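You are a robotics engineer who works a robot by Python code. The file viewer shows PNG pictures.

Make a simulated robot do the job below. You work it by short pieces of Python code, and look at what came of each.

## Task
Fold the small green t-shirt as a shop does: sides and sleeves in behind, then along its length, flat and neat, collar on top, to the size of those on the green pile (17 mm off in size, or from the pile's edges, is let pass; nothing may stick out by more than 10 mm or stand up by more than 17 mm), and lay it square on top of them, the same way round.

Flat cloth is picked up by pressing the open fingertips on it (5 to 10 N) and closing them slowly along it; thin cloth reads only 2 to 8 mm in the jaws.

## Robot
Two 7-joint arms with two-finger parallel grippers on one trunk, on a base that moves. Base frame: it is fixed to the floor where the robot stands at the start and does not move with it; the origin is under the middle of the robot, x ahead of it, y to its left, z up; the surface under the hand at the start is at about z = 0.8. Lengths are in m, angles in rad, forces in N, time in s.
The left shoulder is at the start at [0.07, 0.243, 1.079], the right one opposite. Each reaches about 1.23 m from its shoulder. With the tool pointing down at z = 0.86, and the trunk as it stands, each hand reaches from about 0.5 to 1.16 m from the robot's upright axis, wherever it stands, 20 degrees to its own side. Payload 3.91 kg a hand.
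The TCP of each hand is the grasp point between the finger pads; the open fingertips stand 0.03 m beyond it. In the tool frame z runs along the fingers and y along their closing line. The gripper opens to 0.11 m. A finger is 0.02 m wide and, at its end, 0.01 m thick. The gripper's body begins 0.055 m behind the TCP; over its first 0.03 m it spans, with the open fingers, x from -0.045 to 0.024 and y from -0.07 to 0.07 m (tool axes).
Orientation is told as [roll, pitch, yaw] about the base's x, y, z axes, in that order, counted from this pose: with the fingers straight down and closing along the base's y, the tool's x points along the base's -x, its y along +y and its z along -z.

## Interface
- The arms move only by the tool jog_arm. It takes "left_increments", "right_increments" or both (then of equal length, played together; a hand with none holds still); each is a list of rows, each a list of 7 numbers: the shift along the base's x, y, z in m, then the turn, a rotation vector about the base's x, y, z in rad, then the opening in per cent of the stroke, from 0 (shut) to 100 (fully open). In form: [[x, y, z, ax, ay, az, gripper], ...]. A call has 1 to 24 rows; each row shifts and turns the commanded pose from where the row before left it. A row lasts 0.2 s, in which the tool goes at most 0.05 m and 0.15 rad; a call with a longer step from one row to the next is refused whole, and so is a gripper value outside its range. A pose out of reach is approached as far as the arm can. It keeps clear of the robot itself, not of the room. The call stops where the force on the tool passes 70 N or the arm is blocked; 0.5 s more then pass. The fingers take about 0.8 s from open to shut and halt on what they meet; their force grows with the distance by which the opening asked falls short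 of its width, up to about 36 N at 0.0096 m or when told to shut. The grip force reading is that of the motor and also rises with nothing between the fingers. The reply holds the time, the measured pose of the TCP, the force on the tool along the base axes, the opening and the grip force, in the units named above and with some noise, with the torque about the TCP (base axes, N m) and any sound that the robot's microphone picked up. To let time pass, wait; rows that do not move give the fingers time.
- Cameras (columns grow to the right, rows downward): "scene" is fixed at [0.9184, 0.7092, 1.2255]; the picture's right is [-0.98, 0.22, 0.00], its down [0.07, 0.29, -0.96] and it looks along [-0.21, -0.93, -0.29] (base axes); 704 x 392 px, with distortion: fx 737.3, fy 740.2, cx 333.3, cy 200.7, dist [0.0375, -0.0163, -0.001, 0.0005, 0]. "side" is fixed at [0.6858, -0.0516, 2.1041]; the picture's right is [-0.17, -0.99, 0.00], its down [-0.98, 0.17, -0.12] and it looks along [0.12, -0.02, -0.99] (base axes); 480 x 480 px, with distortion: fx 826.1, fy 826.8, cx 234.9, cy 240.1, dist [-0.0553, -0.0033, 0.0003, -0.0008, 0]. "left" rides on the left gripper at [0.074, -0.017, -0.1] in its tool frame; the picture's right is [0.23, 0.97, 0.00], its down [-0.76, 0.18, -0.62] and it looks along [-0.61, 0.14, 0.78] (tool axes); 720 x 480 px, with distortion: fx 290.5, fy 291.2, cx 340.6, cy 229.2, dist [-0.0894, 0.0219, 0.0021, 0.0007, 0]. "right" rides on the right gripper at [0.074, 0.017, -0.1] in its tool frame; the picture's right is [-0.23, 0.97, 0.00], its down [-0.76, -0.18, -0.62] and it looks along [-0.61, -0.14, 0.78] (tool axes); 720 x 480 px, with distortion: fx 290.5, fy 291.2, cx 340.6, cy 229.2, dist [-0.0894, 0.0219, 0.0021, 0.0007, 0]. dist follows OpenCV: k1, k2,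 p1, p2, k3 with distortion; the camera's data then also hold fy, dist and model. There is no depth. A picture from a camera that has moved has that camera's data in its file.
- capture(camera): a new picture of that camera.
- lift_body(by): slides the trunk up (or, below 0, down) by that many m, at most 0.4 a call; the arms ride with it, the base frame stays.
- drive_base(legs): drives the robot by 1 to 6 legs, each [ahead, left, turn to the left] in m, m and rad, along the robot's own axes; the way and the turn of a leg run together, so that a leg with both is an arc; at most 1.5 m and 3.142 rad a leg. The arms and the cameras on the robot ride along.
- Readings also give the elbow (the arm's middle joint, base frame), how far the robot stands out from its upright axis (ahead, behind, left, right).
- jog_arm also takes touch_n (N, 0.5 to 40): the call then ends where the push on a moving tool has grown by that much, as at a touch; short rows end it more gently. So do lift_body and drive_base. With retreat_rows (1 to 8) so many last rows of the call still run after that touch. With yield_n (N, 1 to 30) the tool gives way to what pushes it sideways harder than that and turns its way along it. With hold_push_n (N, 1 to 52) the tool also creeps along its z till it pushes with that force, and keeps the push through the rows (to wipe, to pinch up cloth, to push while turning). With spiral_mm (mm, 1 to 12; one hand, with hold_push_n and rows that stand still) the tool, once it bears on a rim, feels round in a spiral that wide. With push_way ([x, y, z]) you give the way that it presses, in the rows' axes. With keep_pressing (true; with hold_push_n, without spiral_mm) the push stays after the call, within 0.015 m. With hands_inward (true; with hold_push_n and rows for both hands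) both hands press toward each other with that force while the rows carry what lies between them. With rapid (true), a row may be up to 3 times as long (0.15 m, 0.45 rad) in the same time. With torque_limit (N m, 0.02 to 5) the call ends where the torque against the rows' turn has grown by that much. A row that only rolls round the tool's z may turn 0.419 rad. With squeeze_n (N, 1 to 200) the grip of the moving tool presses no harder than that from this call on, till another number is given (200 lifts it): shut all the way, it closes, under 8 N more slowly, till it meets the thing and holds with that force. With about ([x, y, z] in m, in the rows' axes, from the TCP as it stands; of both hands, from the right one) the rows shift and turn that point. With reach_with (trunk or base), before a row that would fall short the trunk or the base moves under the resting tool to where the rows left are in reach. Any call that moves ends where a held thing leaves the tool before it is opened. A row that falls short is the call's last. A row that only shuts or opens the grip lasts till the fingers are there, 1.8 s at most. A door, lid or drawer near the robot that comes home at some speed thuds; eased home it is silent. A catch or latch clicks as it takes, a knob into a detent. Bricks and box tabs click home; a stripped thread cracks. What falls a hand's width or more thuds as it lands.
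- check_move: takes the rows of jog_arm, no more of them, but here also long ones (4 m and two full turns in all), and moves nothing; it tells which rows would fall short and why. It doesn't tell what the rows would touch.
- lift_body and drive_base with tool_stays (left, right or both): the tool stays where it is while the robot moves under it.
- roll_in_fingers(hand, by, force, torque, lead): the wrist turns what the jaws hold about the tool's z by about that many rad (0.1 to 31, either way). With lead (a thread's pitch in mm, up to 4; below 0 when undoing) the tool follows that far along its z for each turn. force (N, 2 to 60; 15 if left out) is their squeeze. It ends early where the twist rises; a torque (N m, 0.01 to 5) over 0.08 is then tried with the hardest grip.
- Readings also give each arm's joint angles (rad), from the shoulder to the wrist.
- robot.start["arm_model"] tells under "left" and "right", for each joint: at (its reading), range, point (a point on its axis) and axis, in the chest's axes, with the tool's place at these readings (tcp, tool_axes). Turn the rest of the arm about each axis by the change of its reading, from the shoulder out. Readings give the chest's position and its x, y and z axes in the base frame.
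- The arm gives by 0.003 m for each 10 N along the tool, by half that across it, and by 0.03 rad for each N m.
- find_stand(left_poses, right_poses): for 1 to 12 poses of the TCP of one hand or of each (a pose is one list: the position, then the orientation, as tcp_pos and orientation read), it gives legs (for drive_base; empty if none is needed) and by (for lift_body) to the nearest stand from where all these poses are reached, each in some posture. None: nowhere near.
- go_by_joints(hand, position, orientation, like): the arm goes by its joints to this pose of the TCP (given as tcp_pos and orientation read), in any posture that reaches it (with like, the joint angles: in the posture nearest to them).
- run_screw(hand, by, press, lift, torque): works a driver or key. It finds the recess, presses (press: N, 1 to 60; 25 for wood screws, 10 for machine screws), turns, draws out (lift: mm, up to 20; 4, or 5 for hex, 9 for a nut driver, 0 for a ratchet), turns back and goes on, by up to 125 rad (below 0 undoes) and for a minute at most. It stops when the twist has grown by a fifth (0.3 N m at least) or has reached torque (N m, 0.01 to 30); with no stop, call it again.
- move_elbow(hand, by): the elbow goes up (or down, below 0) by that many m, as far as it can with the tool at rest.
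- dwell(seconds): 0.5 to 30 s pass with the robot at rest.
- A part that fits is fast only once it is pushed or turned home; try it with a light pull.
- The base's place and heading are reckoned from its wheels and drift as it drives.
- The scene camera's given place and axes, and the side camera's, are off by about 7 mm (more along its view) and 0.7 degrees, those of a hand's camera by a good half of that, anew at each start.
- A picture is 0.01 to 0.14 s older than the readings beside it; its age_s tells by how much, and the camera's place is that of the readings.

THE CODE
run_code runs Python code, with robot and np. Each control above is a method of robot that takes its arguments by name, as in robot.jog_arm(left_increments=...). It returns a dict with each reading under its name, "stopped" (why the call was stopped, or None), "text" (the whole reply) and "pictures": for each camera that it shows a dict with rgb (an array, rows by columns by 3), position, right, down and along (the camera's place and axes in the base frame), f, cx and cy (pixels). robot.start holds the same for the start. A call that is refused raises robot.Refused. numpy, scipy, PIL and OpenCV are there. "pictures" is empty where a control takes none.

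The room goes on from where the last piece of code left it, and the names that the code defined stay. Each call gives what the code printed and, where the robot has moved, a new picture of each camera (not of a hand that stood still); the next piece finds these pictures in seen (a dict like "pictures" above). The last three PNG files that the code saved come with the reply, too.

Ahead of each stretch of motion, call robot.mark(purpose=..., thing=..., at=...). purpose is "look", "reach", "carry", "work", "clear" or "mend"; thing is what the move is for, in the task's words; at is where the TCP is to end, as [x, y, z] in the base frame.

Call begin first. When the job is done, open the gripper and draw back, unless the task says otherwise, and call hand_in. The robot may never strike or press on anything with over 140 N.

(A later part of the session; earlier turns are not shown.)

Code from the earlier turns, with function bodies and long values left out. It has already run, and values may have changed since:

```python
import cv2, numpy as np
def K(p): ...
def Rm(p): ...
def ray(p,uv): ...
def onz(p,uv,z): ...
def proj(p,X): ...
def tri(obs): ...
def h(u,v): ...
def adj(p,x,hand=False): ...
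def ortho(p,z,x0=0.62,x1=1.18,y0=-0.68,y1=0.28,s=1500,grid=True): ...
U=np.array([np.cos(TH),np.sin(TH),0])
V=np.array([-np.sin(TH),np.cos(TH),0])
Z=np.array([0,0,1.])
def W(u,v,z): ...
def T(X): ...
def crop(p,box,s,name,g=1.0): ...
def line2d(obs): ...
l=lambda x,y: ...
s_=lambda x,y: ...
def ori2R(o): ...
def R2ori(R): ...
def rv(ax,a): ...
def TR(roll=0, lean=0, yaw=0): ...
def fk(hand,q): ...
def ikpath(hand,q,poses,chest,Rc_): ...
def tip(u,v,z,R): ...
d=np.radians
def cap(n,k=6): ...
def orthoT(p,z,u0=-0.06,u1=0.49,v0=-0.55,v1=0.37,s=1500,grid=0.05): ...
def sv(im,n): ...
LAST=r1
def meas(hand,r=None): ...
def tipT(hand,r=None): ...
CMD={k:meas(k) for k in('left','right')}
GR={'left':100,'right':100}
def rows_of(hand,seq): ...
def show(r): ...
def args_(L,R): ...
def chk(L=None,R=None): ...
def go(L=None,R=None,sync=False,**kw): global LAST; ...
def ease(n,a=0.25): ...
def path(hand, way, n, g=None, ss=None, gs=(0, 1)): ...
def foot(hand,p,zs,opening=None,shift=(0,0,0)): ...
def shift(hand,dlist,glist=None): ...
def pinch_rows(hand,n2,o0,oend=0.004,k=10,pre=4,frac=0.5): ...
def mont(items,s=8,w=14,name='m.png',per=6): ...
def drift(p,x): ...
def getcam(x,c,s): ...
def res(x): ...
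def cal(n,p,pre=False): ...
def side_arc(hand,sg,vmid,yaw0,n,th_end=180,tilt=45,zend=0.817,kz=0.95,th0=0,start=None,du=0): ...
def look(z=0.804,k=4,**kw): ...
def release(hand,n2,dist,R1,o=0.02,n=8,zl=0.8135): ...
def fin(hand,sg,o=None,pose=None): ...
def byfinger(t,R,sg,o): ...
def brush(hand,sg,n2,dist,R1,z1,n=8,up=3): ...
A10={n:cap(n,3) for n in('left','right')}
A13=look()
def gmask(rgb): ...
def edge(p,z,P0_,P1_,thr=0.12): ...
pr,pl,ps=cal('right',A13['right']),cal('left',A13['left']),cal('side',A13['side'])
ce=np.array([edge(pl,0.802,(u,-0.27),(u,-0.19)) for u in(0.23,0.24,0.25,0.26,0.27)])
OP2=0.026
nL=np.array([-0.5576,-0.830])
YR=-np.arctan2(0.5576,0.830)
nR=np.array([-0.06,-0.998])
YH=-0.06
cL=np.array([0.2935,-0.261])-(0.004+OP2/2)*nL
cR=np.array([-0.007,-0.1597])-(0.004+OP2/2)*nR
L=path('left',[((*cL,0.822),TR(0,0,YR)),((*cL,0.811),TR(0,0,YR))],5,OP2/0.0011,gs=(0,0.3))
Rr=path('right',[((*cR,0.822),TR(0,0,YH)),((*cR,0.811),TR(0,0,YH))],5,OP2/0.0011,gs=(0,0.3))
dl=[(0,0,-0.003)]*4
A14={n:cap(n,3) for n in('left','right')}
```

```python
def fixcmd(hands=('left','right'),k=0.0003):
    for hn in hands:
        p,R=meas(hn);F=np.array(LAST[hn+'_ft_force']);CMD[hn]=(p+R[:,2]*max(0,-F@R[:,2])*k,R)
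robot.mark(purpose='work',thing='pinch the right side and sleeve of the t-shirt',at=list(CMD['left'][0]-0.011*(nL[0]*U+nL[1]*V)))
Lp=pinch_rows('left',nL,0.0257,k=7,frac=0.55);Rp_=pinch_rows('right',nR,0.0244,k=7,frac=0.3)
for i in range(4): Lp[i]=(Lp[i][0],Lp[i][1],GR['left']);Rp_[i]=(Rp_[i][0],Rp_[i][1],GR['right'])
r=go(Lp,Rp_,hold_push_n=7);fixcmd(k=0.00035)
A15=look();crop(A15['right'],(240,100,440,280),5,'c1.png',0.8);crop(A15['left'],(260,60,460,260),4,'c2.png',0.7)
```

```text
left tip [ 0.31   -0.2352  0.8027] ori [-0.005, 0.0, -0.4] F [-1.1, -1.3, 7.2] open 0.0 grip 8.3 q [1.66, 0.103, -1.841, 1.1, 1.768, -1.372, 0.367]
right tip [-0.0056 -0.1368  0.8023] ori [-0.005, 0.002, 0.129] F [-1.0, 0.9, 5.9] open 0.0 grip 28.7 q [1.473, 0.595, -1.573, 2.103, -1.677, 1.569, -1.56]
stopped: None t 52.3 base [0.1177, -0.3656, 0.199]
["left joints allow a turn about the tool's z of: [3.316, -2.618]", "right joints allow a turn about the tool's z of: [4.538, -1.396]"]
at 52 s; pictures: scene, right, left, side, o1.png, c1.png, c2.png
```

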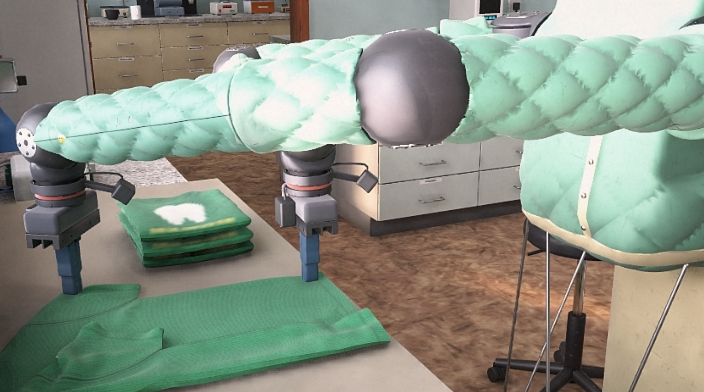

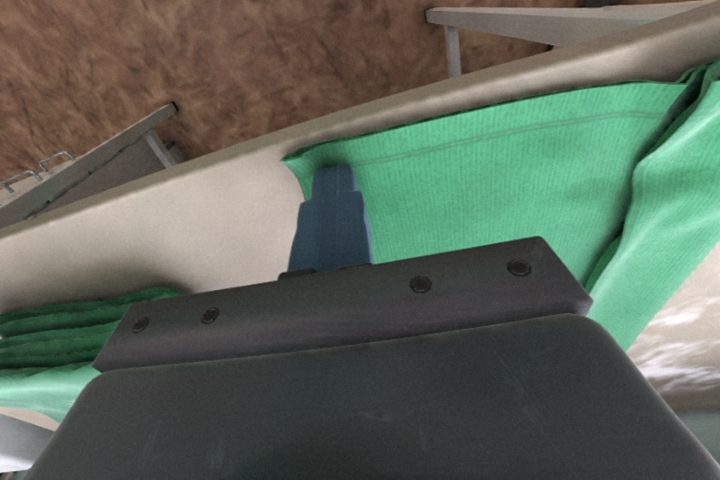

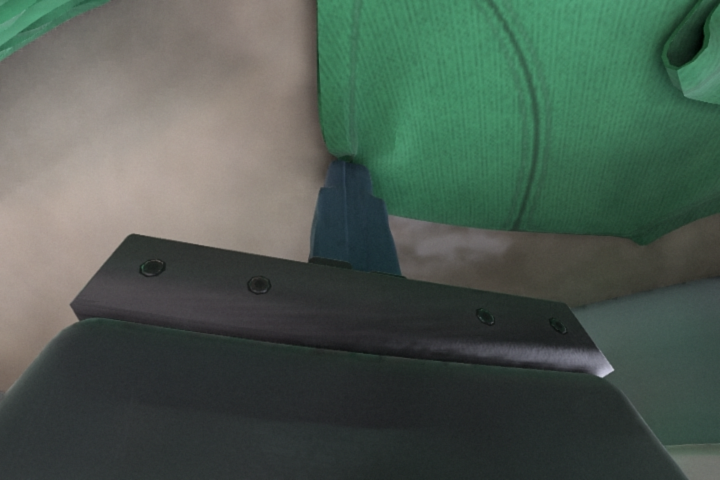

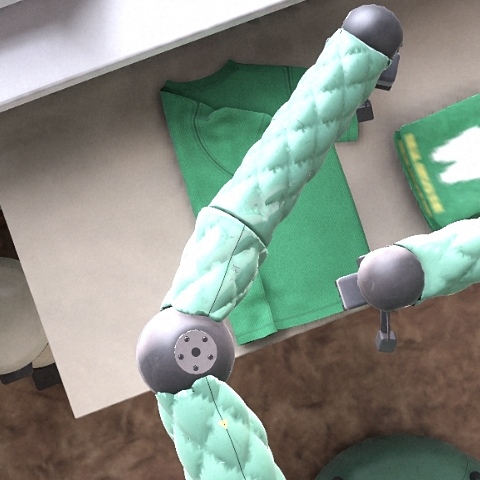

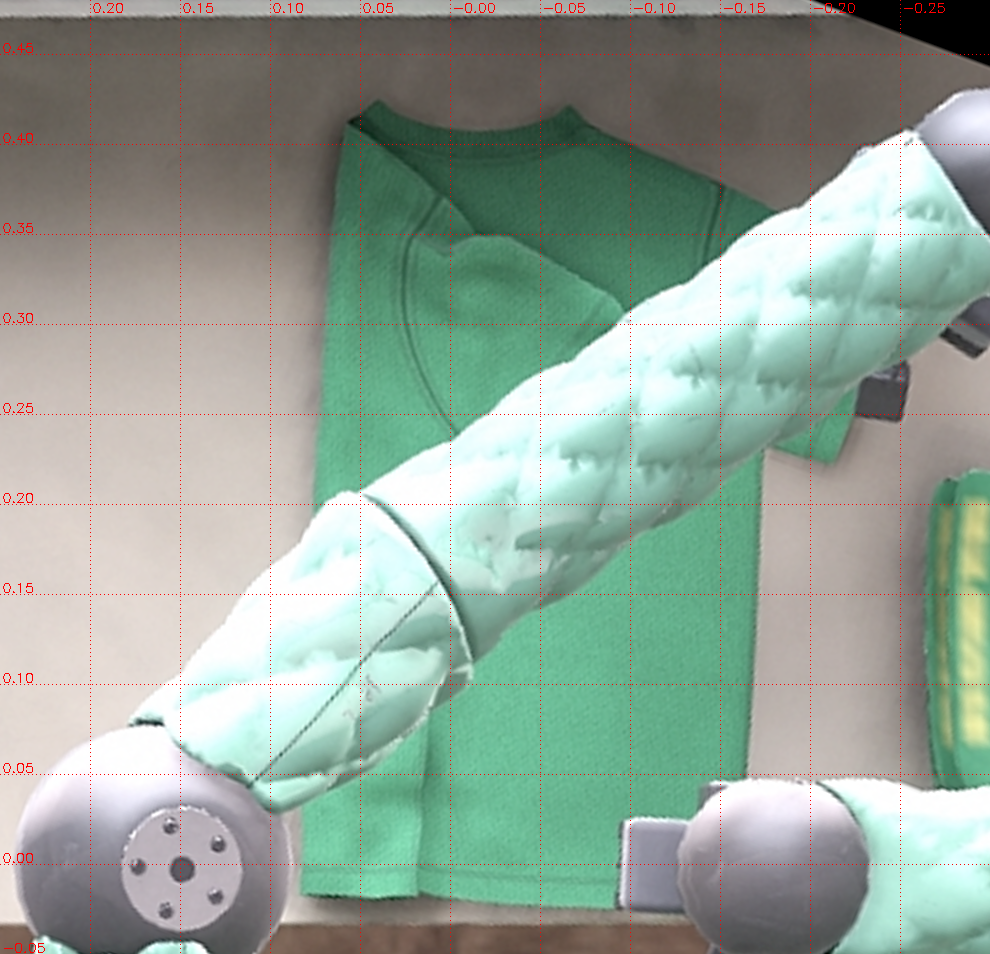

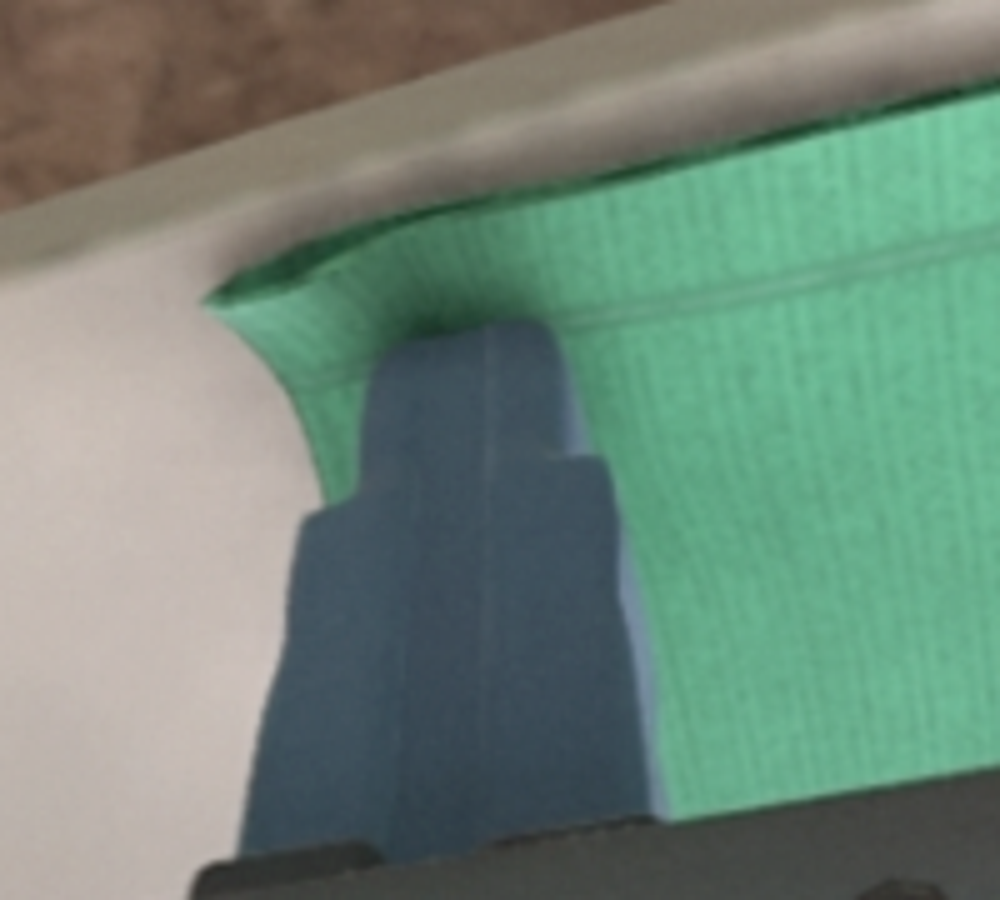

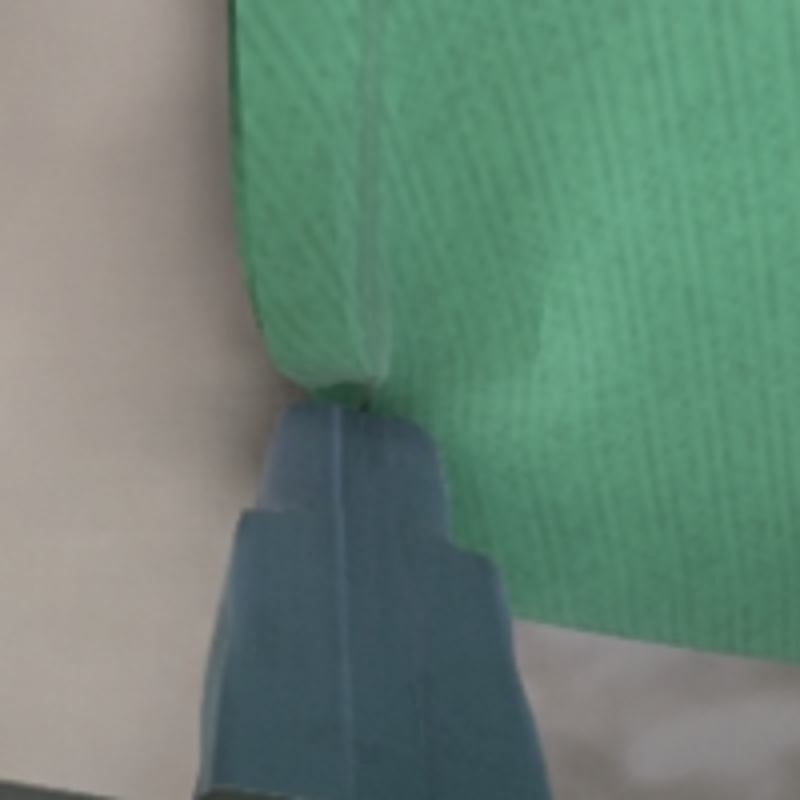

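```python
OP2=0.036
cL=np.array([0.2935,-0.261])-(0.005+OP2/2)*nL;cR=np.array([-0.005,-0.158])-(0.005+OP2/2)*nR
tl,tr=tipT('left'),tipT('right')
L=path('left',[((*tl[:2],0.812),TR(0,0,YR)),((*cL,0.815),TR(0,0,YR))],5,OP2/0.0011,gs=(0.55,0.9));Rr=path('right',[((*tr[:2],0.812),TR(0,0,YH)),((*cR,0.815),TR(0,0,YH))],5,OP2/0.0011,gs=(0.55,0.9))
robot.mark(purpose='mend',thing='grip the right side and sleeve of the t-shirt anew',at=list(L[-1][0]-0.012*Z))
r=go(L,Rr)
A16={n:cap(n,3) for n in('left','right')}
sv(np.hstack([foot(n,cal(n,A16[n]),[(0.802,(255,0,0))])[150:550,500:900] for n in('left','right')]).repeat(2,0).repeat(2,1),'o1.png')
```

```text
left tip [ 0.3065 -0.241   0.815 ] ori [0.005, 0.0, -0.4] F [0.1, 0.1, 0.1] open 0.036 grip 0.1 q [1.672, 0.099, -1.833, 1.115, 1.763, -1.386, 0.384]
right tip [-0.0037 -0.1347  0.8147] ori [0.0, -0.004, 0.129] F [0.2, 0.0, 0.0] open 0.036 grip 0.0 q [1.485, 0.595, -1.559, 2.107, -1.665, 1.576, -1.557]
stopped: None t 53.7 base [0.1177, -0.3656, 0.199]
["left joints allow a turn about the tool's z of: [3.316, -2.618]", "right joints allow a turn about the tool's z of: [4.538, -1.396]"]
at 54 s; pictures: scene, right, left, side, o1.png
```

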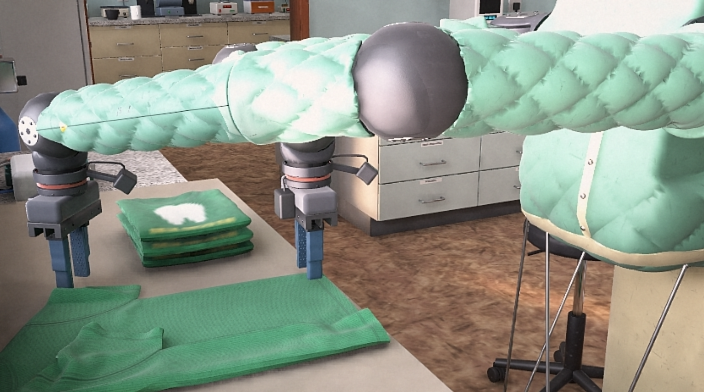

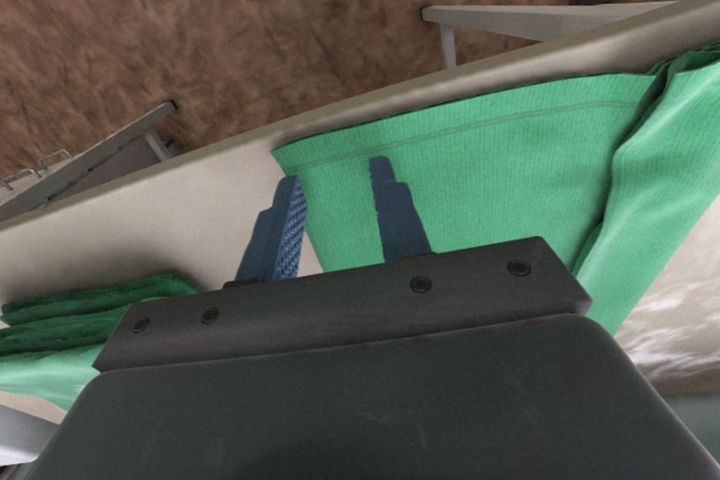

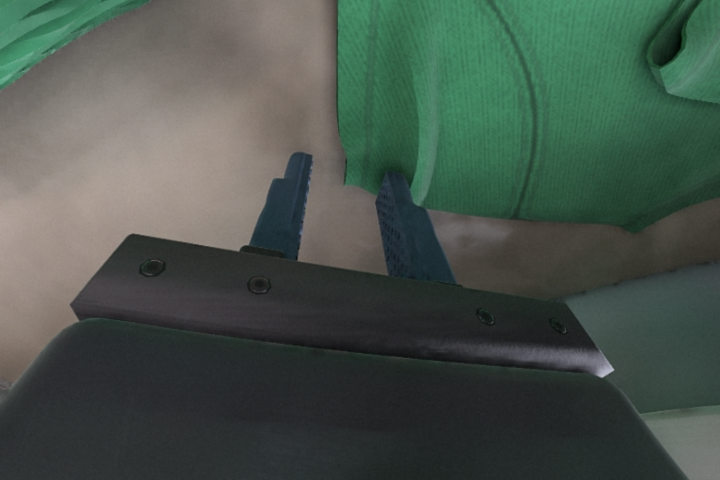

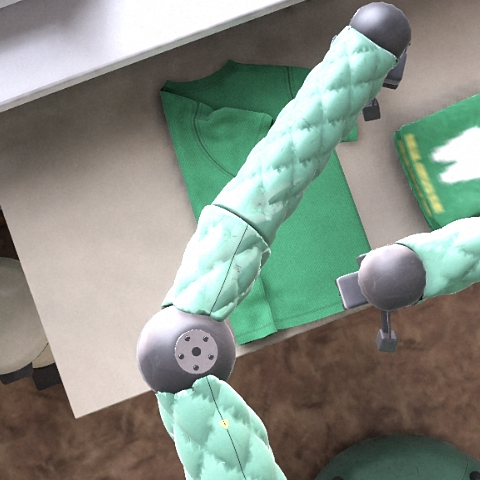

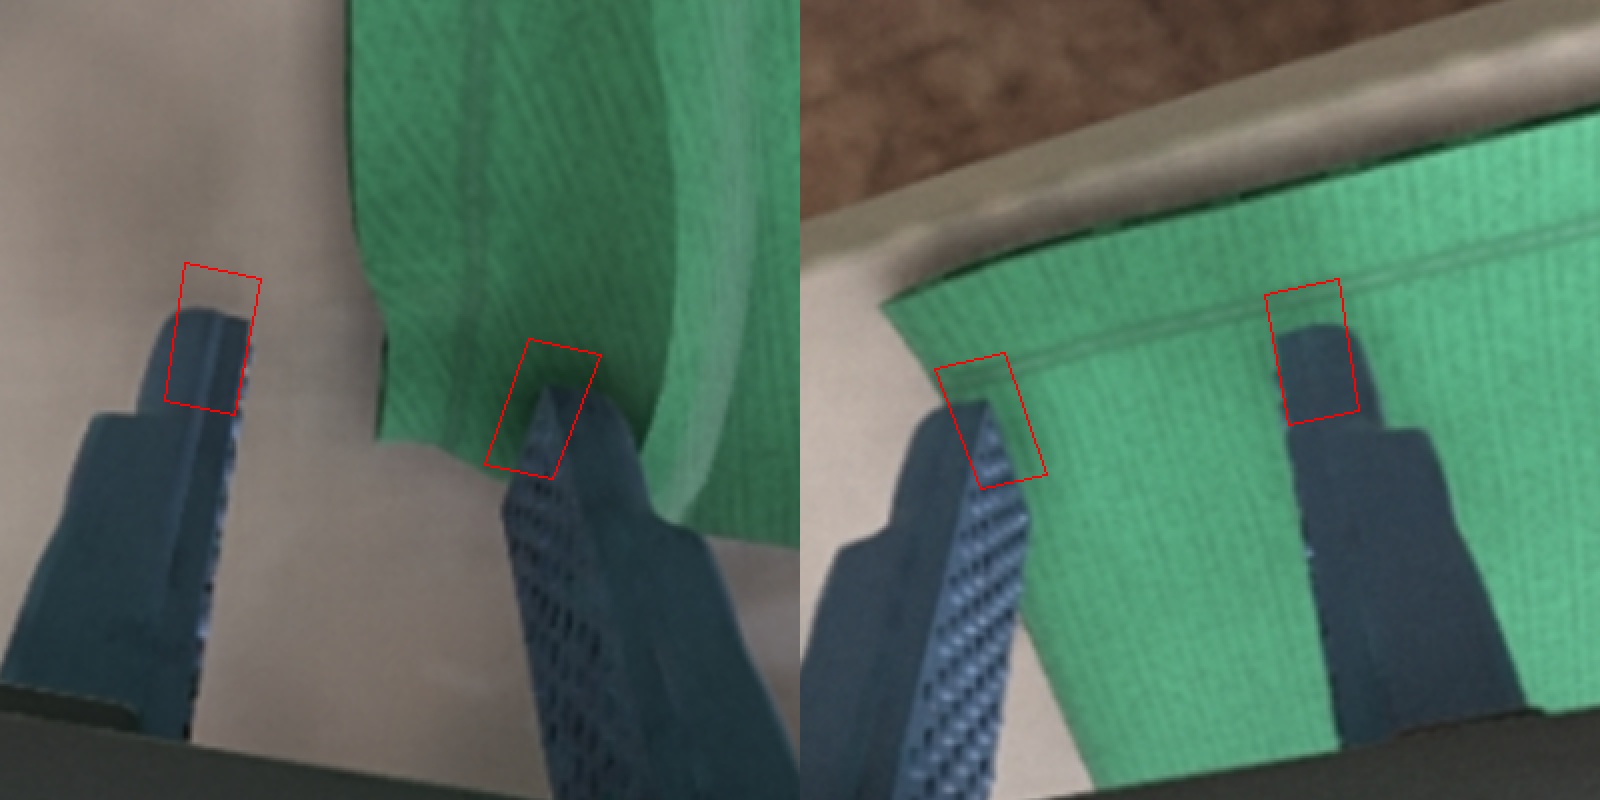

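```python
pl,pr=cal('left',A16['left']),cal('right',A16['right'])
sv((255*(orthoT(pl,0.803,0.2,0.42,-0.3,-0.05,4000,0.02)/255.)**.7).astype('u1'),'o2.png')
print(T(onz(pl,[(344.5,185),(345.5,160),(337.5,120),(337,50),(425,165),(438,120)],0.803)))
print([edge(pr,0.802,(u,-0.175),(u,-0.14)) for u in(-0.022,-0.018,-0.015)],T(onz(pr,[(271,151),(305,232),(323,272)],0.802)))
```

```text
[[ 0.3154 -0.2443  0.803 ]
 [ 0.3015 -0.2386  0.803 ]
 [ 0.2803 -0.235   0.803 ]
 [ 0.2518 -0.2243  0.803 ]
 [ 0.3191 -0.1996  0.803 ]
 [ 0.2972 -0.1888  0.803 ]]
[array([-0.022 , -0.1642]), array([-0.018 , -0.1634]), array([-0.015 , -0.1629])] [[-0.0261 -0.1646  0.802 ]
 [ 0.0316 -0.1673  0.802 ]
 [ 0.0708 -0.1685  0.802 ]]
at 54 s; pictures: o2.png
```

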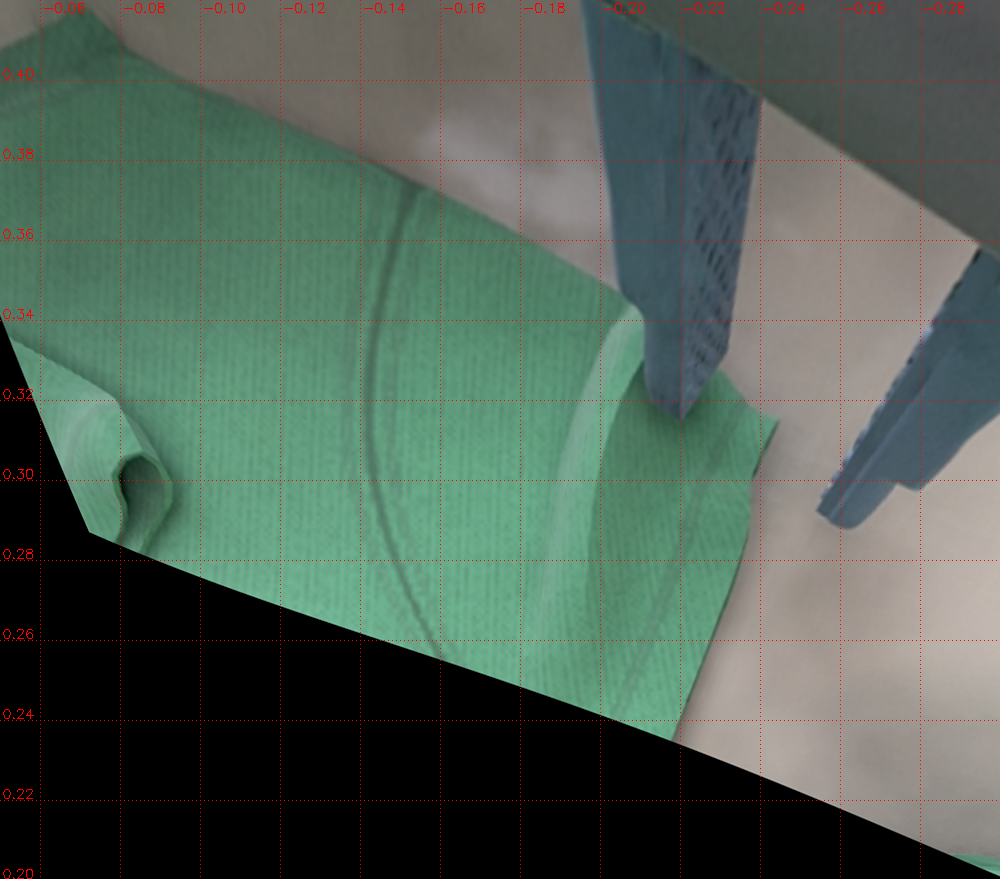

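```python
for k in('left','right'): CMD[k]=meas(k)
t=tipT('left');RL=TR(0,0,YR);g=GR['left']
P=[(t[0]-0.002,t[1],0.809),(t[0]-0.003,t[1],0.804),(t[0]-0.003,t[1],0.8023)]+[(t[0]-0.003-0.009*s,t[1]-0.025*s,0.8023) for s in ease(5)]
P+=[(t[0]-0.012,t[1]-0.025,0.809),(t[0]-0.009,t[1]-0.018,0.815),(cL[0]-0.002,cL[1]-0.003,0.816),(cL[0]-0.001,cL[1],0.814)]
L=[(W(*p)-0.03*RL[:,2],RL,g) for p in P]
r=go(L,None)
A17={n:cap(n,3) for n in('left',)};pl=cal('left',A17['left'])
sv(foot('left',pl,[(0.802,(255,0,0))])[0:600,400:1100].repeat(2,0).repeat(2,1),'o1.png')
print([edge(pl,0.802,(u,-0.275),(u,-0.19)) for u in(0.24,0.25,0.26,0.27)])
```

```text
left tip [ 0.3056 -0.243   0.814 ] ori [0.003, 0.0, -0.4] F [-0.1, -0.2, 0.1] open 0.036 grip 0.1 q [1.667, 0.099, -1.824, 1.115, 1.754, -1.389, 0.387]
right tip [-0.0037 -0.1351  0.8145] ori [0.002, -0.004, 0.129] F [0.1, 0.1, 0.1] open 0.036 grip 0.0 q [1.484, 0.595, -1.56, 2.107, -1.667, 1.576, -1.557]
stopped: None t 56.4 base [0.1177, -0.3656, 0.199]
["left joints allow a turn about the tool's z of: [3.316, -2.618]"]
[array([ 0.24  , -0.2337]), array([ 0.25  , -0.2401]), array([ 0.26  , -0.2467]), array([ 0.27  , -0.2524])]
at 56 s; pictures: scene, side, o1.png
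```

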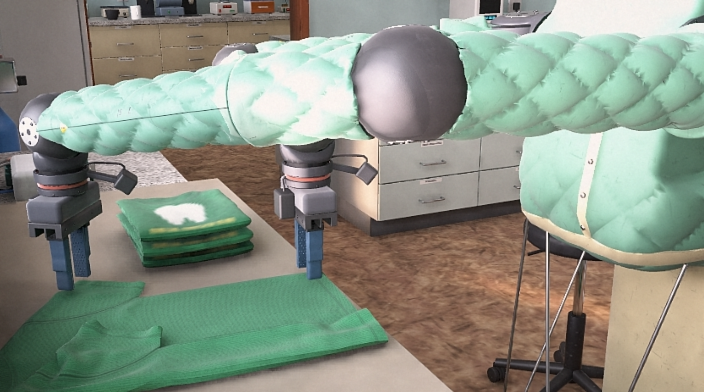

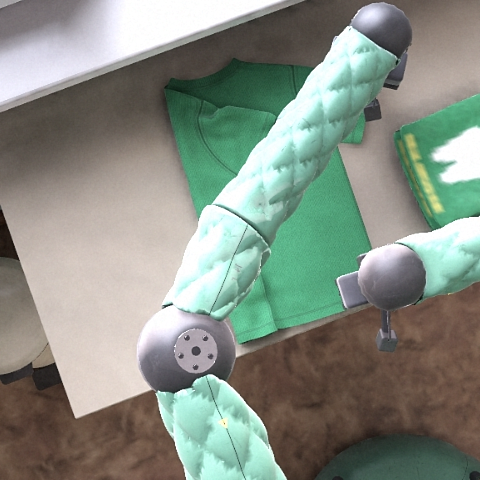

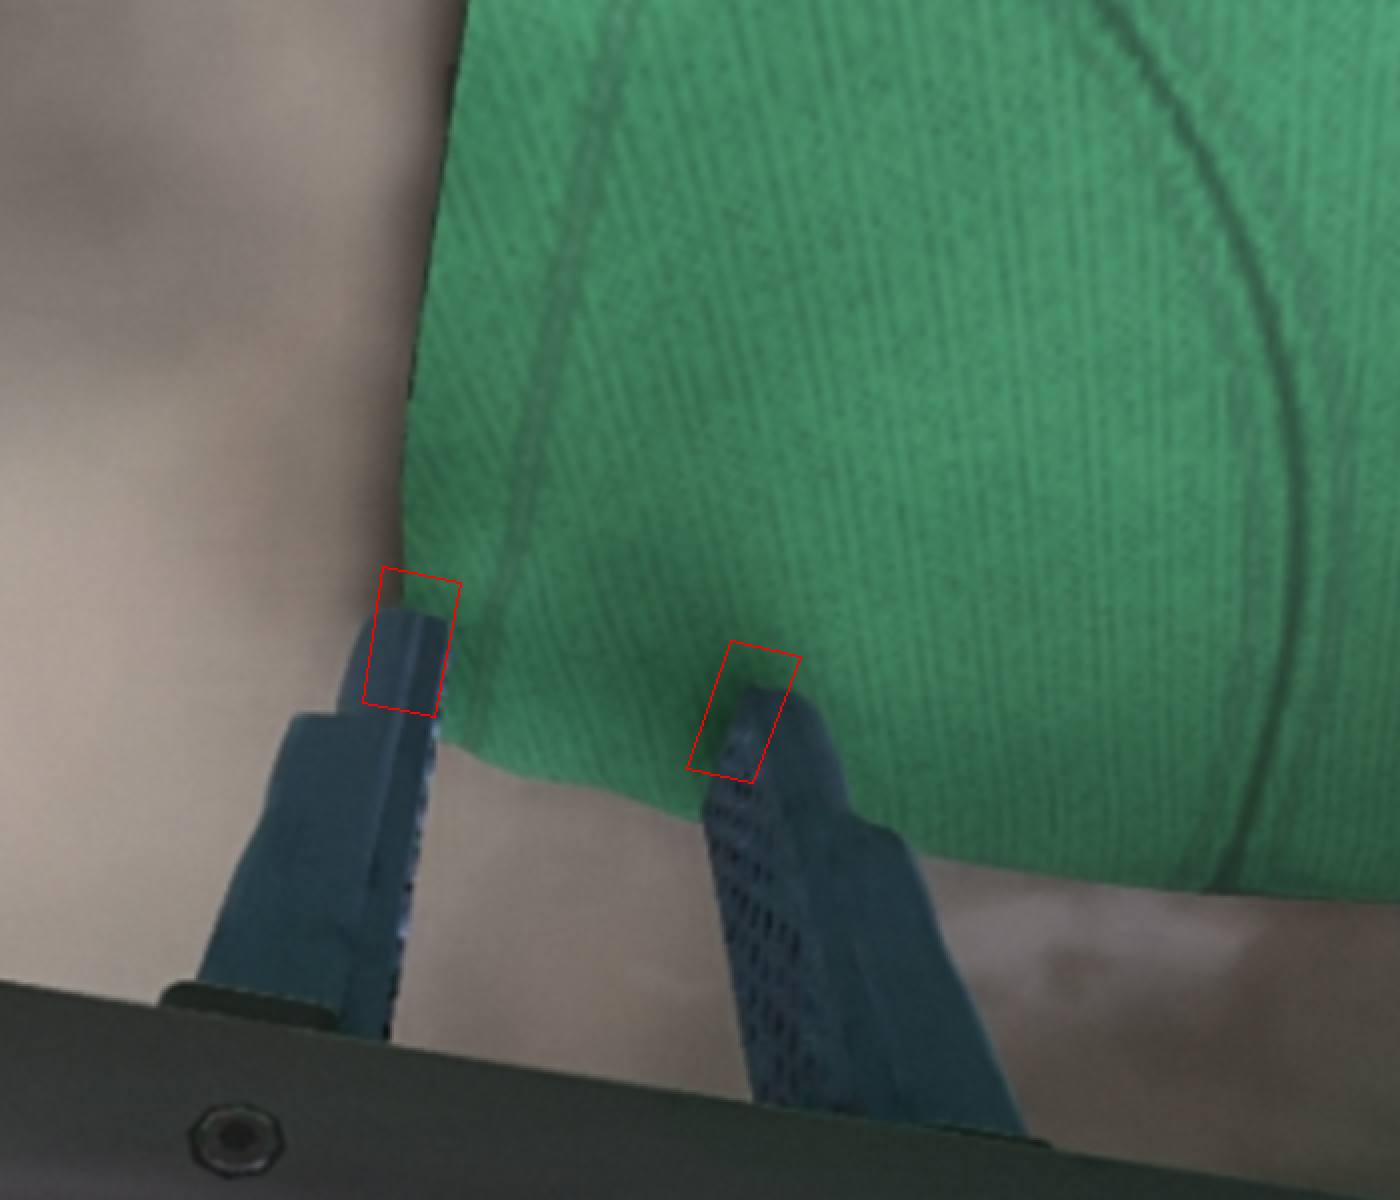

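```python
dlL=[(0,0,-0.004)]*2+[(0,0,-0.003)]*3;dlR=[(0,-0.0015,-0.0043)]*2+[(0,0,-0.003)]*3
r=go(shift('left',dlL),shift('right',dlR),touch_n=3)
robot.mark(purpose='work',thing='pinch the right side and sleeve of the t-shirt',at=list(CMD['left'][0]-0.016*(nL[0]*U+nL[1]*V)))
r=go(pinch_rows('left',nL,OP2,k=8,frac=0.5),pinch_rows('right',nR,OP2,k=8,frac=0.5),hold_push_n=7);fixcmd(k=0.00035)
A18=look();crop(A18['right'],(240,100,440,280),5,'c1.png',0.8);crop(A18['left'],(260,60,460,260),4,'c2.png',0.7)
```

```text
left tip [ 0.3049 -0.2423  0.8032] ori [0.003, -0.002, -0.4] F [0.4, -0.4, 2.5] open 0.036 grip 0.0 q [1.662, 0.098, -1.838, 1.115, 1.756, -1.374, 0.387]
right tip [-0.0039 -0.1378  0.8027] ori [0.002, -0.004, 0.129] F [0.3, 0.7, 1.6] open 0.036 grip 1.0 q [1.471, 0.6, -1.569, 2.107, -1.682, 1.566, -1.562]
stopped: stopped in row 5 (left hand): the force on the tool changed by as much as was asked; the commanded pose now lies on the row's line, as far along as the tool got t 57.9 base [0.1177, -0.3656, 0.199]
["left joints allow a turn about the tool's z of: [3.316, -2.618]", "right joints allow a turn about the tool's z of: [4.712, -1.396]", "stopped in row 5 (left hand): the force on the tool changed by as much as was asked; the commanded pose now lies on the row's line, as far along as the tool got"]
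left tip [ 0.3139 -0.2306  0.8027] ori [-0.002, 0.003, -0.405] F [-1.7, 0.4, 7.7] open 0.0046 grip 4.0 q [1.649, 0.105, -1.824, 1.091, 1.752, -1.386, 0.351]
right tip [-0.0029 -0.1213  0.8022] ori [0.005, -0.005, 0.133] F [-0.6, -1.2, 6.7] open 0.0046 grip 5.4 q [1.468, 0.569, -1.566, 2.087, -1.686, 1.566, -1.553]
stopped: None t 65.6 base [0.1177, -0.3656, 0.199]
["left joints allow a turn about the tool's z of: [3.316, -2.618]", "right joints allow a turn about the tool's z of: [4.538, -1.396]"]
at 66 s; pictures: scene, right, left, side, o1.png, c1.png, c2.png
```

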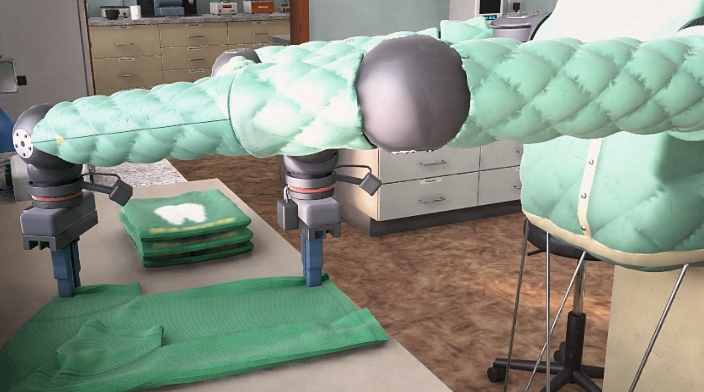

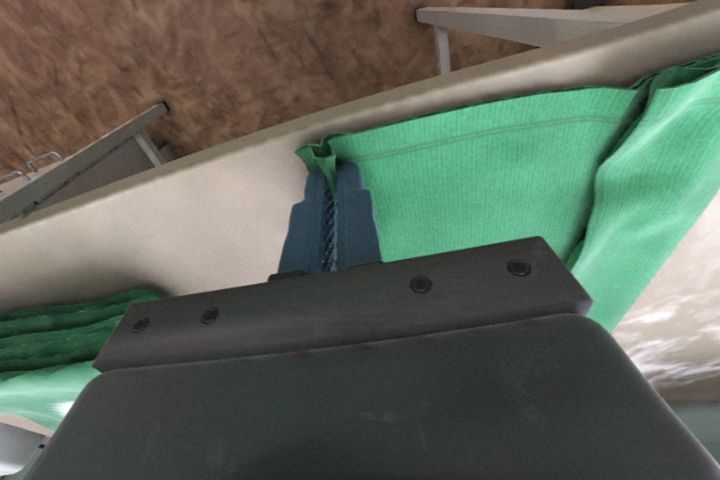

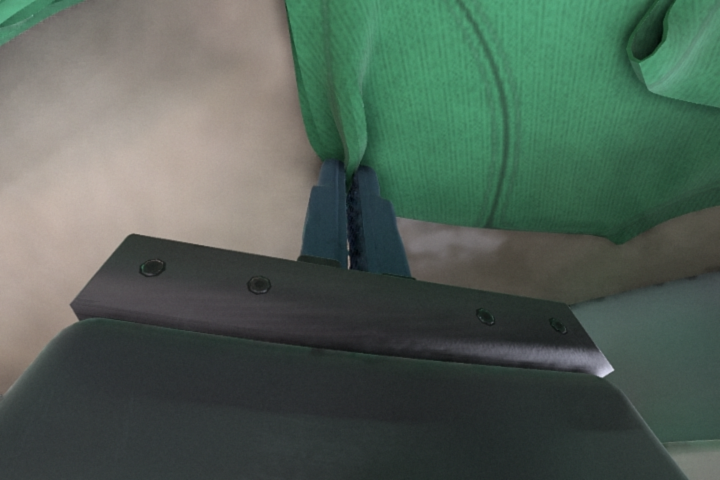

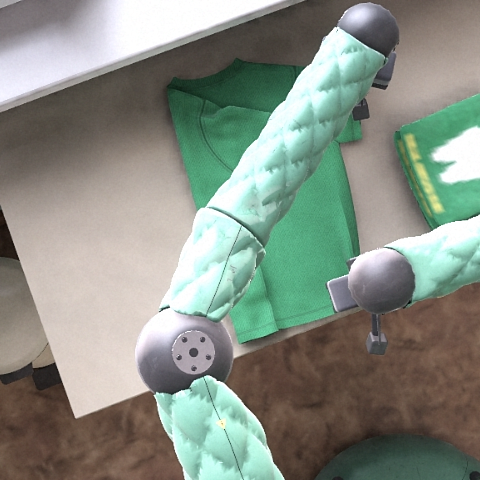

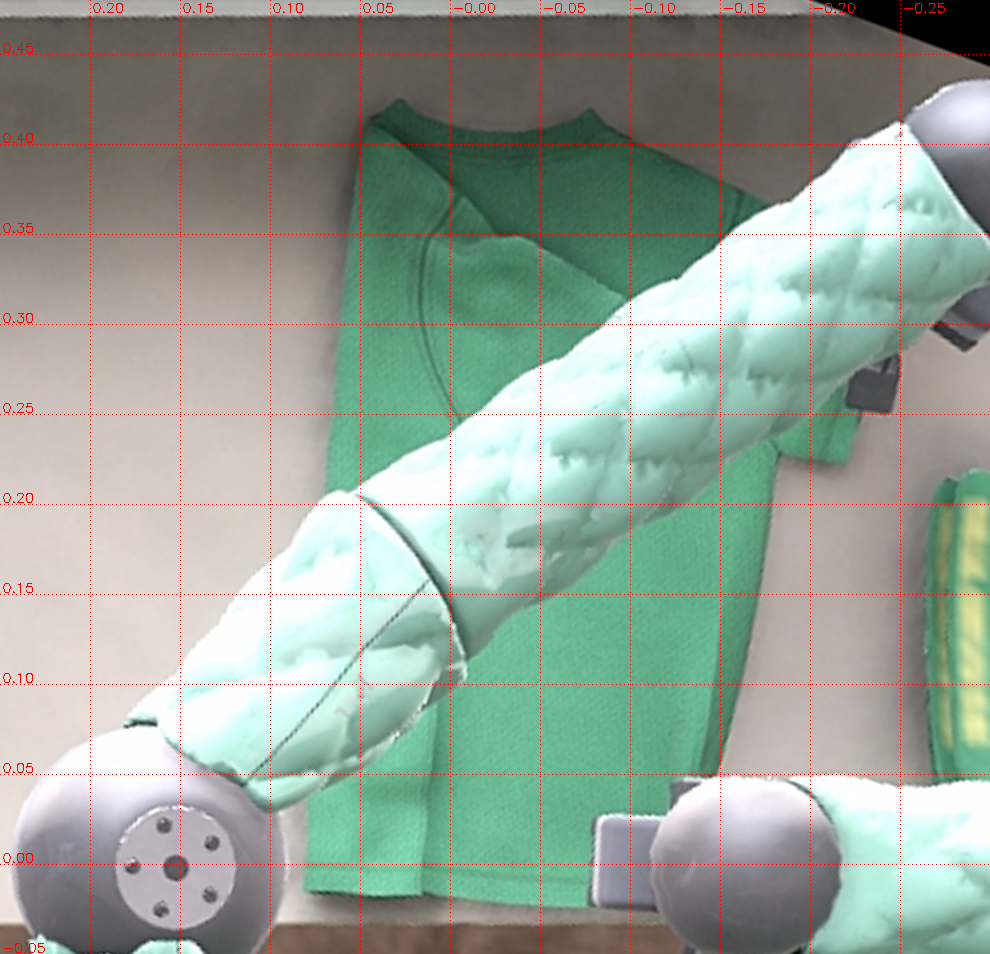

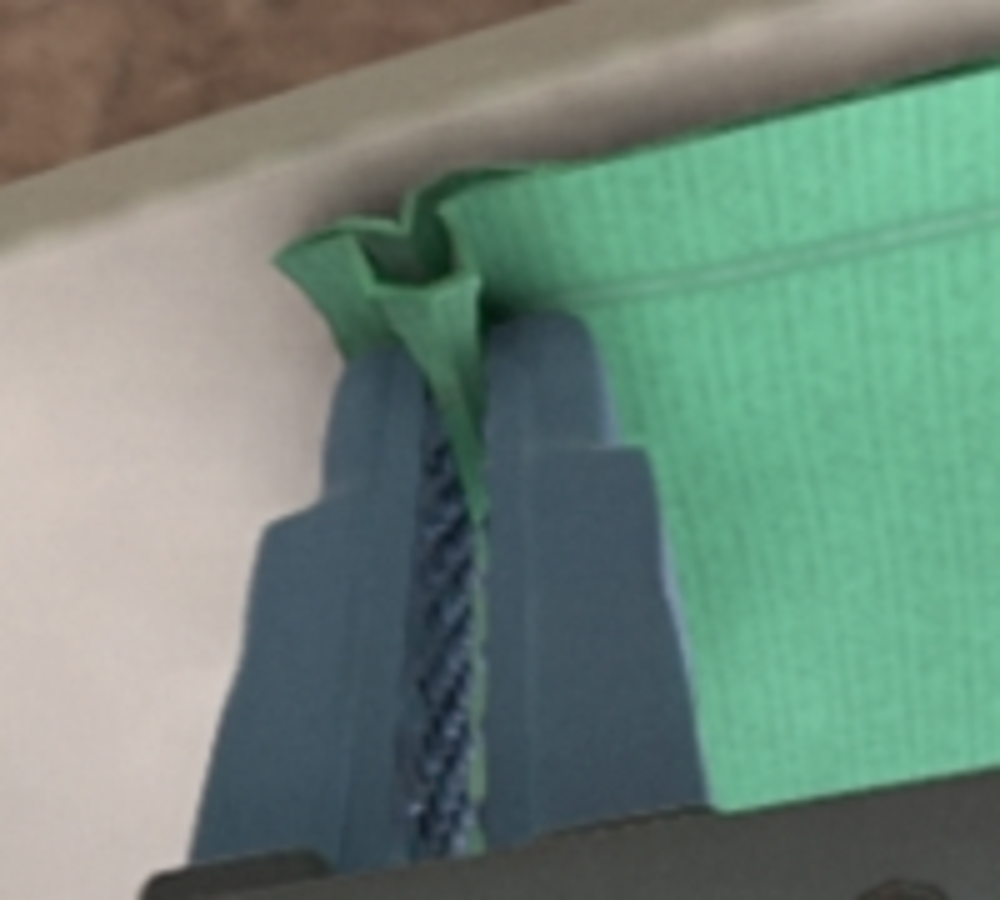

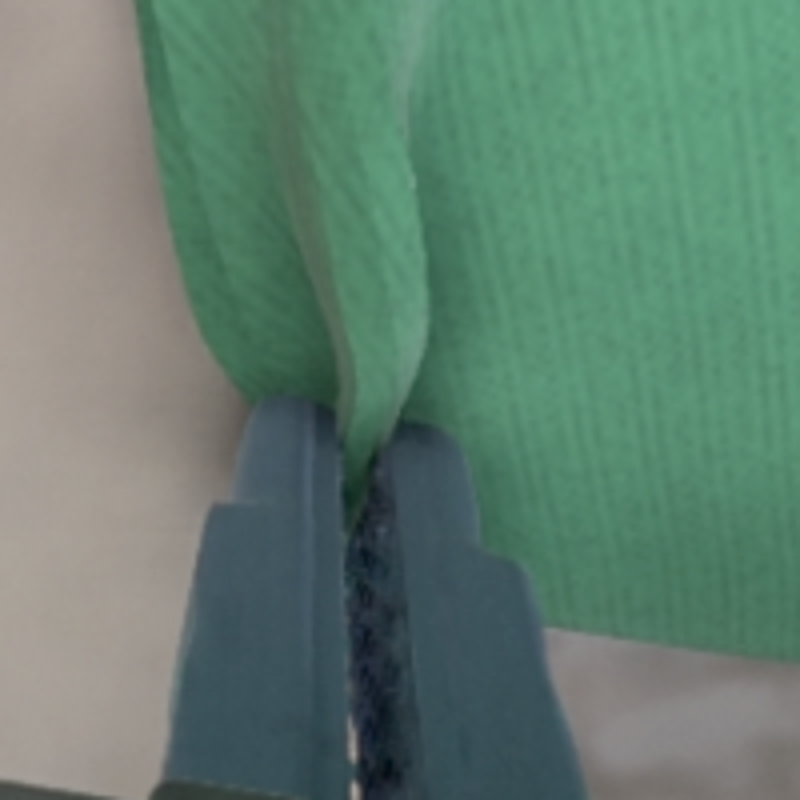

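```python
def arc2(hand,sg,p0,ang,yaw0,n,tilt,zend,kz=0.95,lean_k=1.0):
    t0=tipT(hand);a2=np.array([np.cos(ang),np.sin(ang)]);b2=sg*np.array([-a2[1],a2[0]])
    al=(t0[:2]-p0)@a2;r0=(t0[:2]-p0)@b2;rho=r0-0.002;ax=a2[0]*U+a2[1]*V;out=[]
    rd=np.cos(yaw0)*U+np.sin(yaw0)*V;the=np.pi-np.arcsin(min(0.6,max(0,(zend-0.812)/rho)))
    for s in ease(n):
        th=np.pi*s;f=s;tp=the*s
        q=p0+a2*al+b2*(rho*np.cos(tp)+0.002*(1-f));z=0.803+kz*rho*np.sin(tp)*(1-0.003/rho)+(zend-0.803-kz*rho*np.sin(the)*(1-0.003/rho))*f
        R=rv(ax,sg*th)@rv(rd,-sg*(th-d(tilt)*f))@TR(0,0,yaw0)
        R=rv(V,(1-lean_k)*abs(yaw0-ang)*np.sin(th))@R
        out.append((W(*q,z)-0.03*R[:,2],R,0))
    return out
def segd(a,b,c,e):
    t=np.linspace(0,1,30)[:,None];A=a+(b-a)*t;B=c+(e-c)*t;return np.linalg.norm(A[:,None]-B[None],axis=2).min()
def armgap(L,Rr):
    ch=np.array(LAST['chest position']);Rc_=np.array(LAST['chest axes']).T;J={}
    for hand,PP in(('left',L),('right',Rr)):
        o=ikpath(hand,LAST[hand+'_joint angles'],[(p,R) for p,R,g in PP],ch,Rc_)
        J[hand]=[np.r_[fk(hand,x[0])[2][[1,3,5]],fk(hand,x[0])[0][None]] for x in o];print(hand,'margin',np.round([x[3] for x in o],2),np.round(o[-1][0],2))
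    print('gap',np.round([min(segd(a[i],a[i+1],b[j],b[j+1]) for i in range(3) for j in range(3)) for a,b in zip(J['left'],J['right'])],3))
FP=np.array([0,-0.0965]);FA=-0.066
L=arc2('left',-1,FP,FA,YR,20,48,0.83,lean_k=0.6);Rr=arc2('right',-1,FP,FA,YH,20,45,0.817)
chk(L,Rr);armgap(L,Rr)
for a,b in zip(L[::2]+L[-1:],Rr[::2]+Rr[-1:]):print(T(a[0]+0.03*a[1][:,2]),np.degrees(R2ori(a[1])).round(),T(b[0]+0.03*b[1][:,2]))
```

```text
left_increments 20 max step 0.022 0.104
right_increments 20 max step 0.0058 0.05
every row is in reach
left margin [0.5  0.52 0.55 0.59 0.63 0.69 0.74 0.79 0.84 0.88 0.89 0.89 0.89 0.9  0.91 0.92 0.94 0.96 0.97 0.97] [ 1.45  0.72 -1.58  1.49  1.89 -0.7   1.02]
right margin [0.43 0.42 0.39 0.37 0.33 0.3  0.26 0.23 0.21 0.18 0.16 0.14 0.12 0.1  0.09 0.08 0.07 0.06 0.06 0.06] [ 1.75  0.1  -1.97  1.76 -1.38  1.95 -1.47]
gap [0.175 0.177 0.18  0.184 0.189 0.194 0.197 0.2   0.201 0.202 0.202 0.202 0.201 0.2   0.2   0.2   0.2   0.2   0.201 0.201]
[ 0.3139 -0.2305  0.8074] [ -1.  -1. -23.] [-0.0029 -0.1212  0.8039]
[ 0.3141 -0.2277  0.8266] [ -3.  -4. -22.] [-0.0029 -0.1206  0.8079]
[ 0.315  -0.2145  0.8576] [ -8. -10. -18.] [-0.0027 -0.1178  0.8143]
[ 0.3168 -0.1864  0.8879] [-15. -15. -10.] [-0.0023 -0.112   0.8209]
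[ 0.3193 -0.1485  0.9065] [-21. -18.   1.] [-0.0018 -0.1042  0.8254]
[ 0.3221 -0.1065  0.9109] [-28. -18.  14.] [-0.0012 -0.0955  0.8274]
[ 0.3248 -0.0661  0.9008] [-35. -15.  25.] [-0.0007 -0.0871  0.8269]
[ 0.327  -0.0333  0.8776] [-41. -10.  33.] [-0.0002 -0.08    0.8239]
[ 0.3282 -0.0152  0.8512] [-45.  -4.  36.] [ 0.0001 -0.0759  0.8202]
[ 0.3286 -0.0092  0.834 ] [-47.  -1.  37.] [ 0.0002 -0.0743  0.8176]
[ 0.3286 -0.0083  0.83  ] [-48.   0.  37.] [ 0.0002 -0.0741  0.817 ]
at 66 s; pictures: scene, side
```

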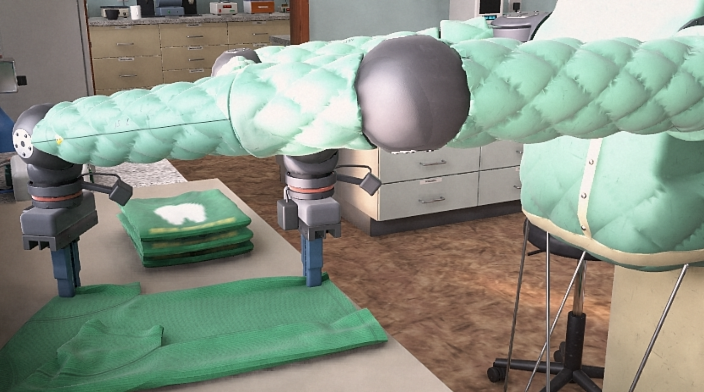

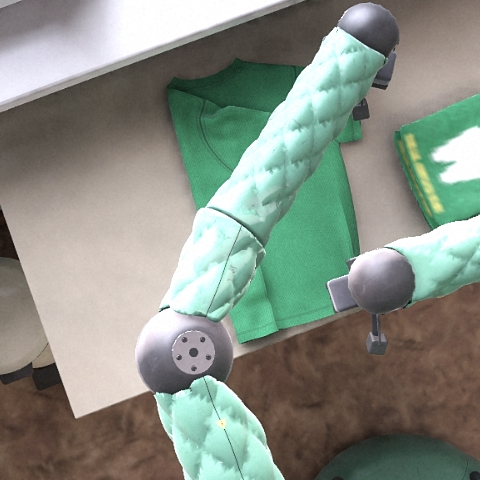

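```python
Rr=arc2('right',-1,FP,FA,YH,20,41,0.817)
robot.mark(purpose='work',thing='fold the right side and sleeve in behind',at=list(L[-1][0]))
r=go(L[:15],Rr[:15])
A19=look();crop(A19['scene'],(0,240,440,392),4,'c1.png',0.8)
```

```text
left tip [ 0.327  -0.0319  0.8767] ori [-0.705, -0.171, 0.572] F [1.3, 1.9, 0.9] open 0.0043 grip 4.1 q [1.599, 0.688, -1.669, 1.566, 1.703, -0.771, 1.127]
right tip [-0.     -0.08    0.8227] ori [-0.586, 0.005, 0.12] F [-0.2, -1.0, -0.5] open 0.0043 grip 3.1 q [1.792, 0.199, -1.937, 1.861, -1.386, 1.785, -1.463]
stopped: None t 69.8 base [0.1177, -0.3655, 0.199]
["left joints allow a turn about the tool's z of: [4.014, -1.92]", "right joints allow a turn about the tool's z of: [4.712, -1.396]"]
at 70 s; pictures: scene, right, left, side, o1.png, c1.png
```

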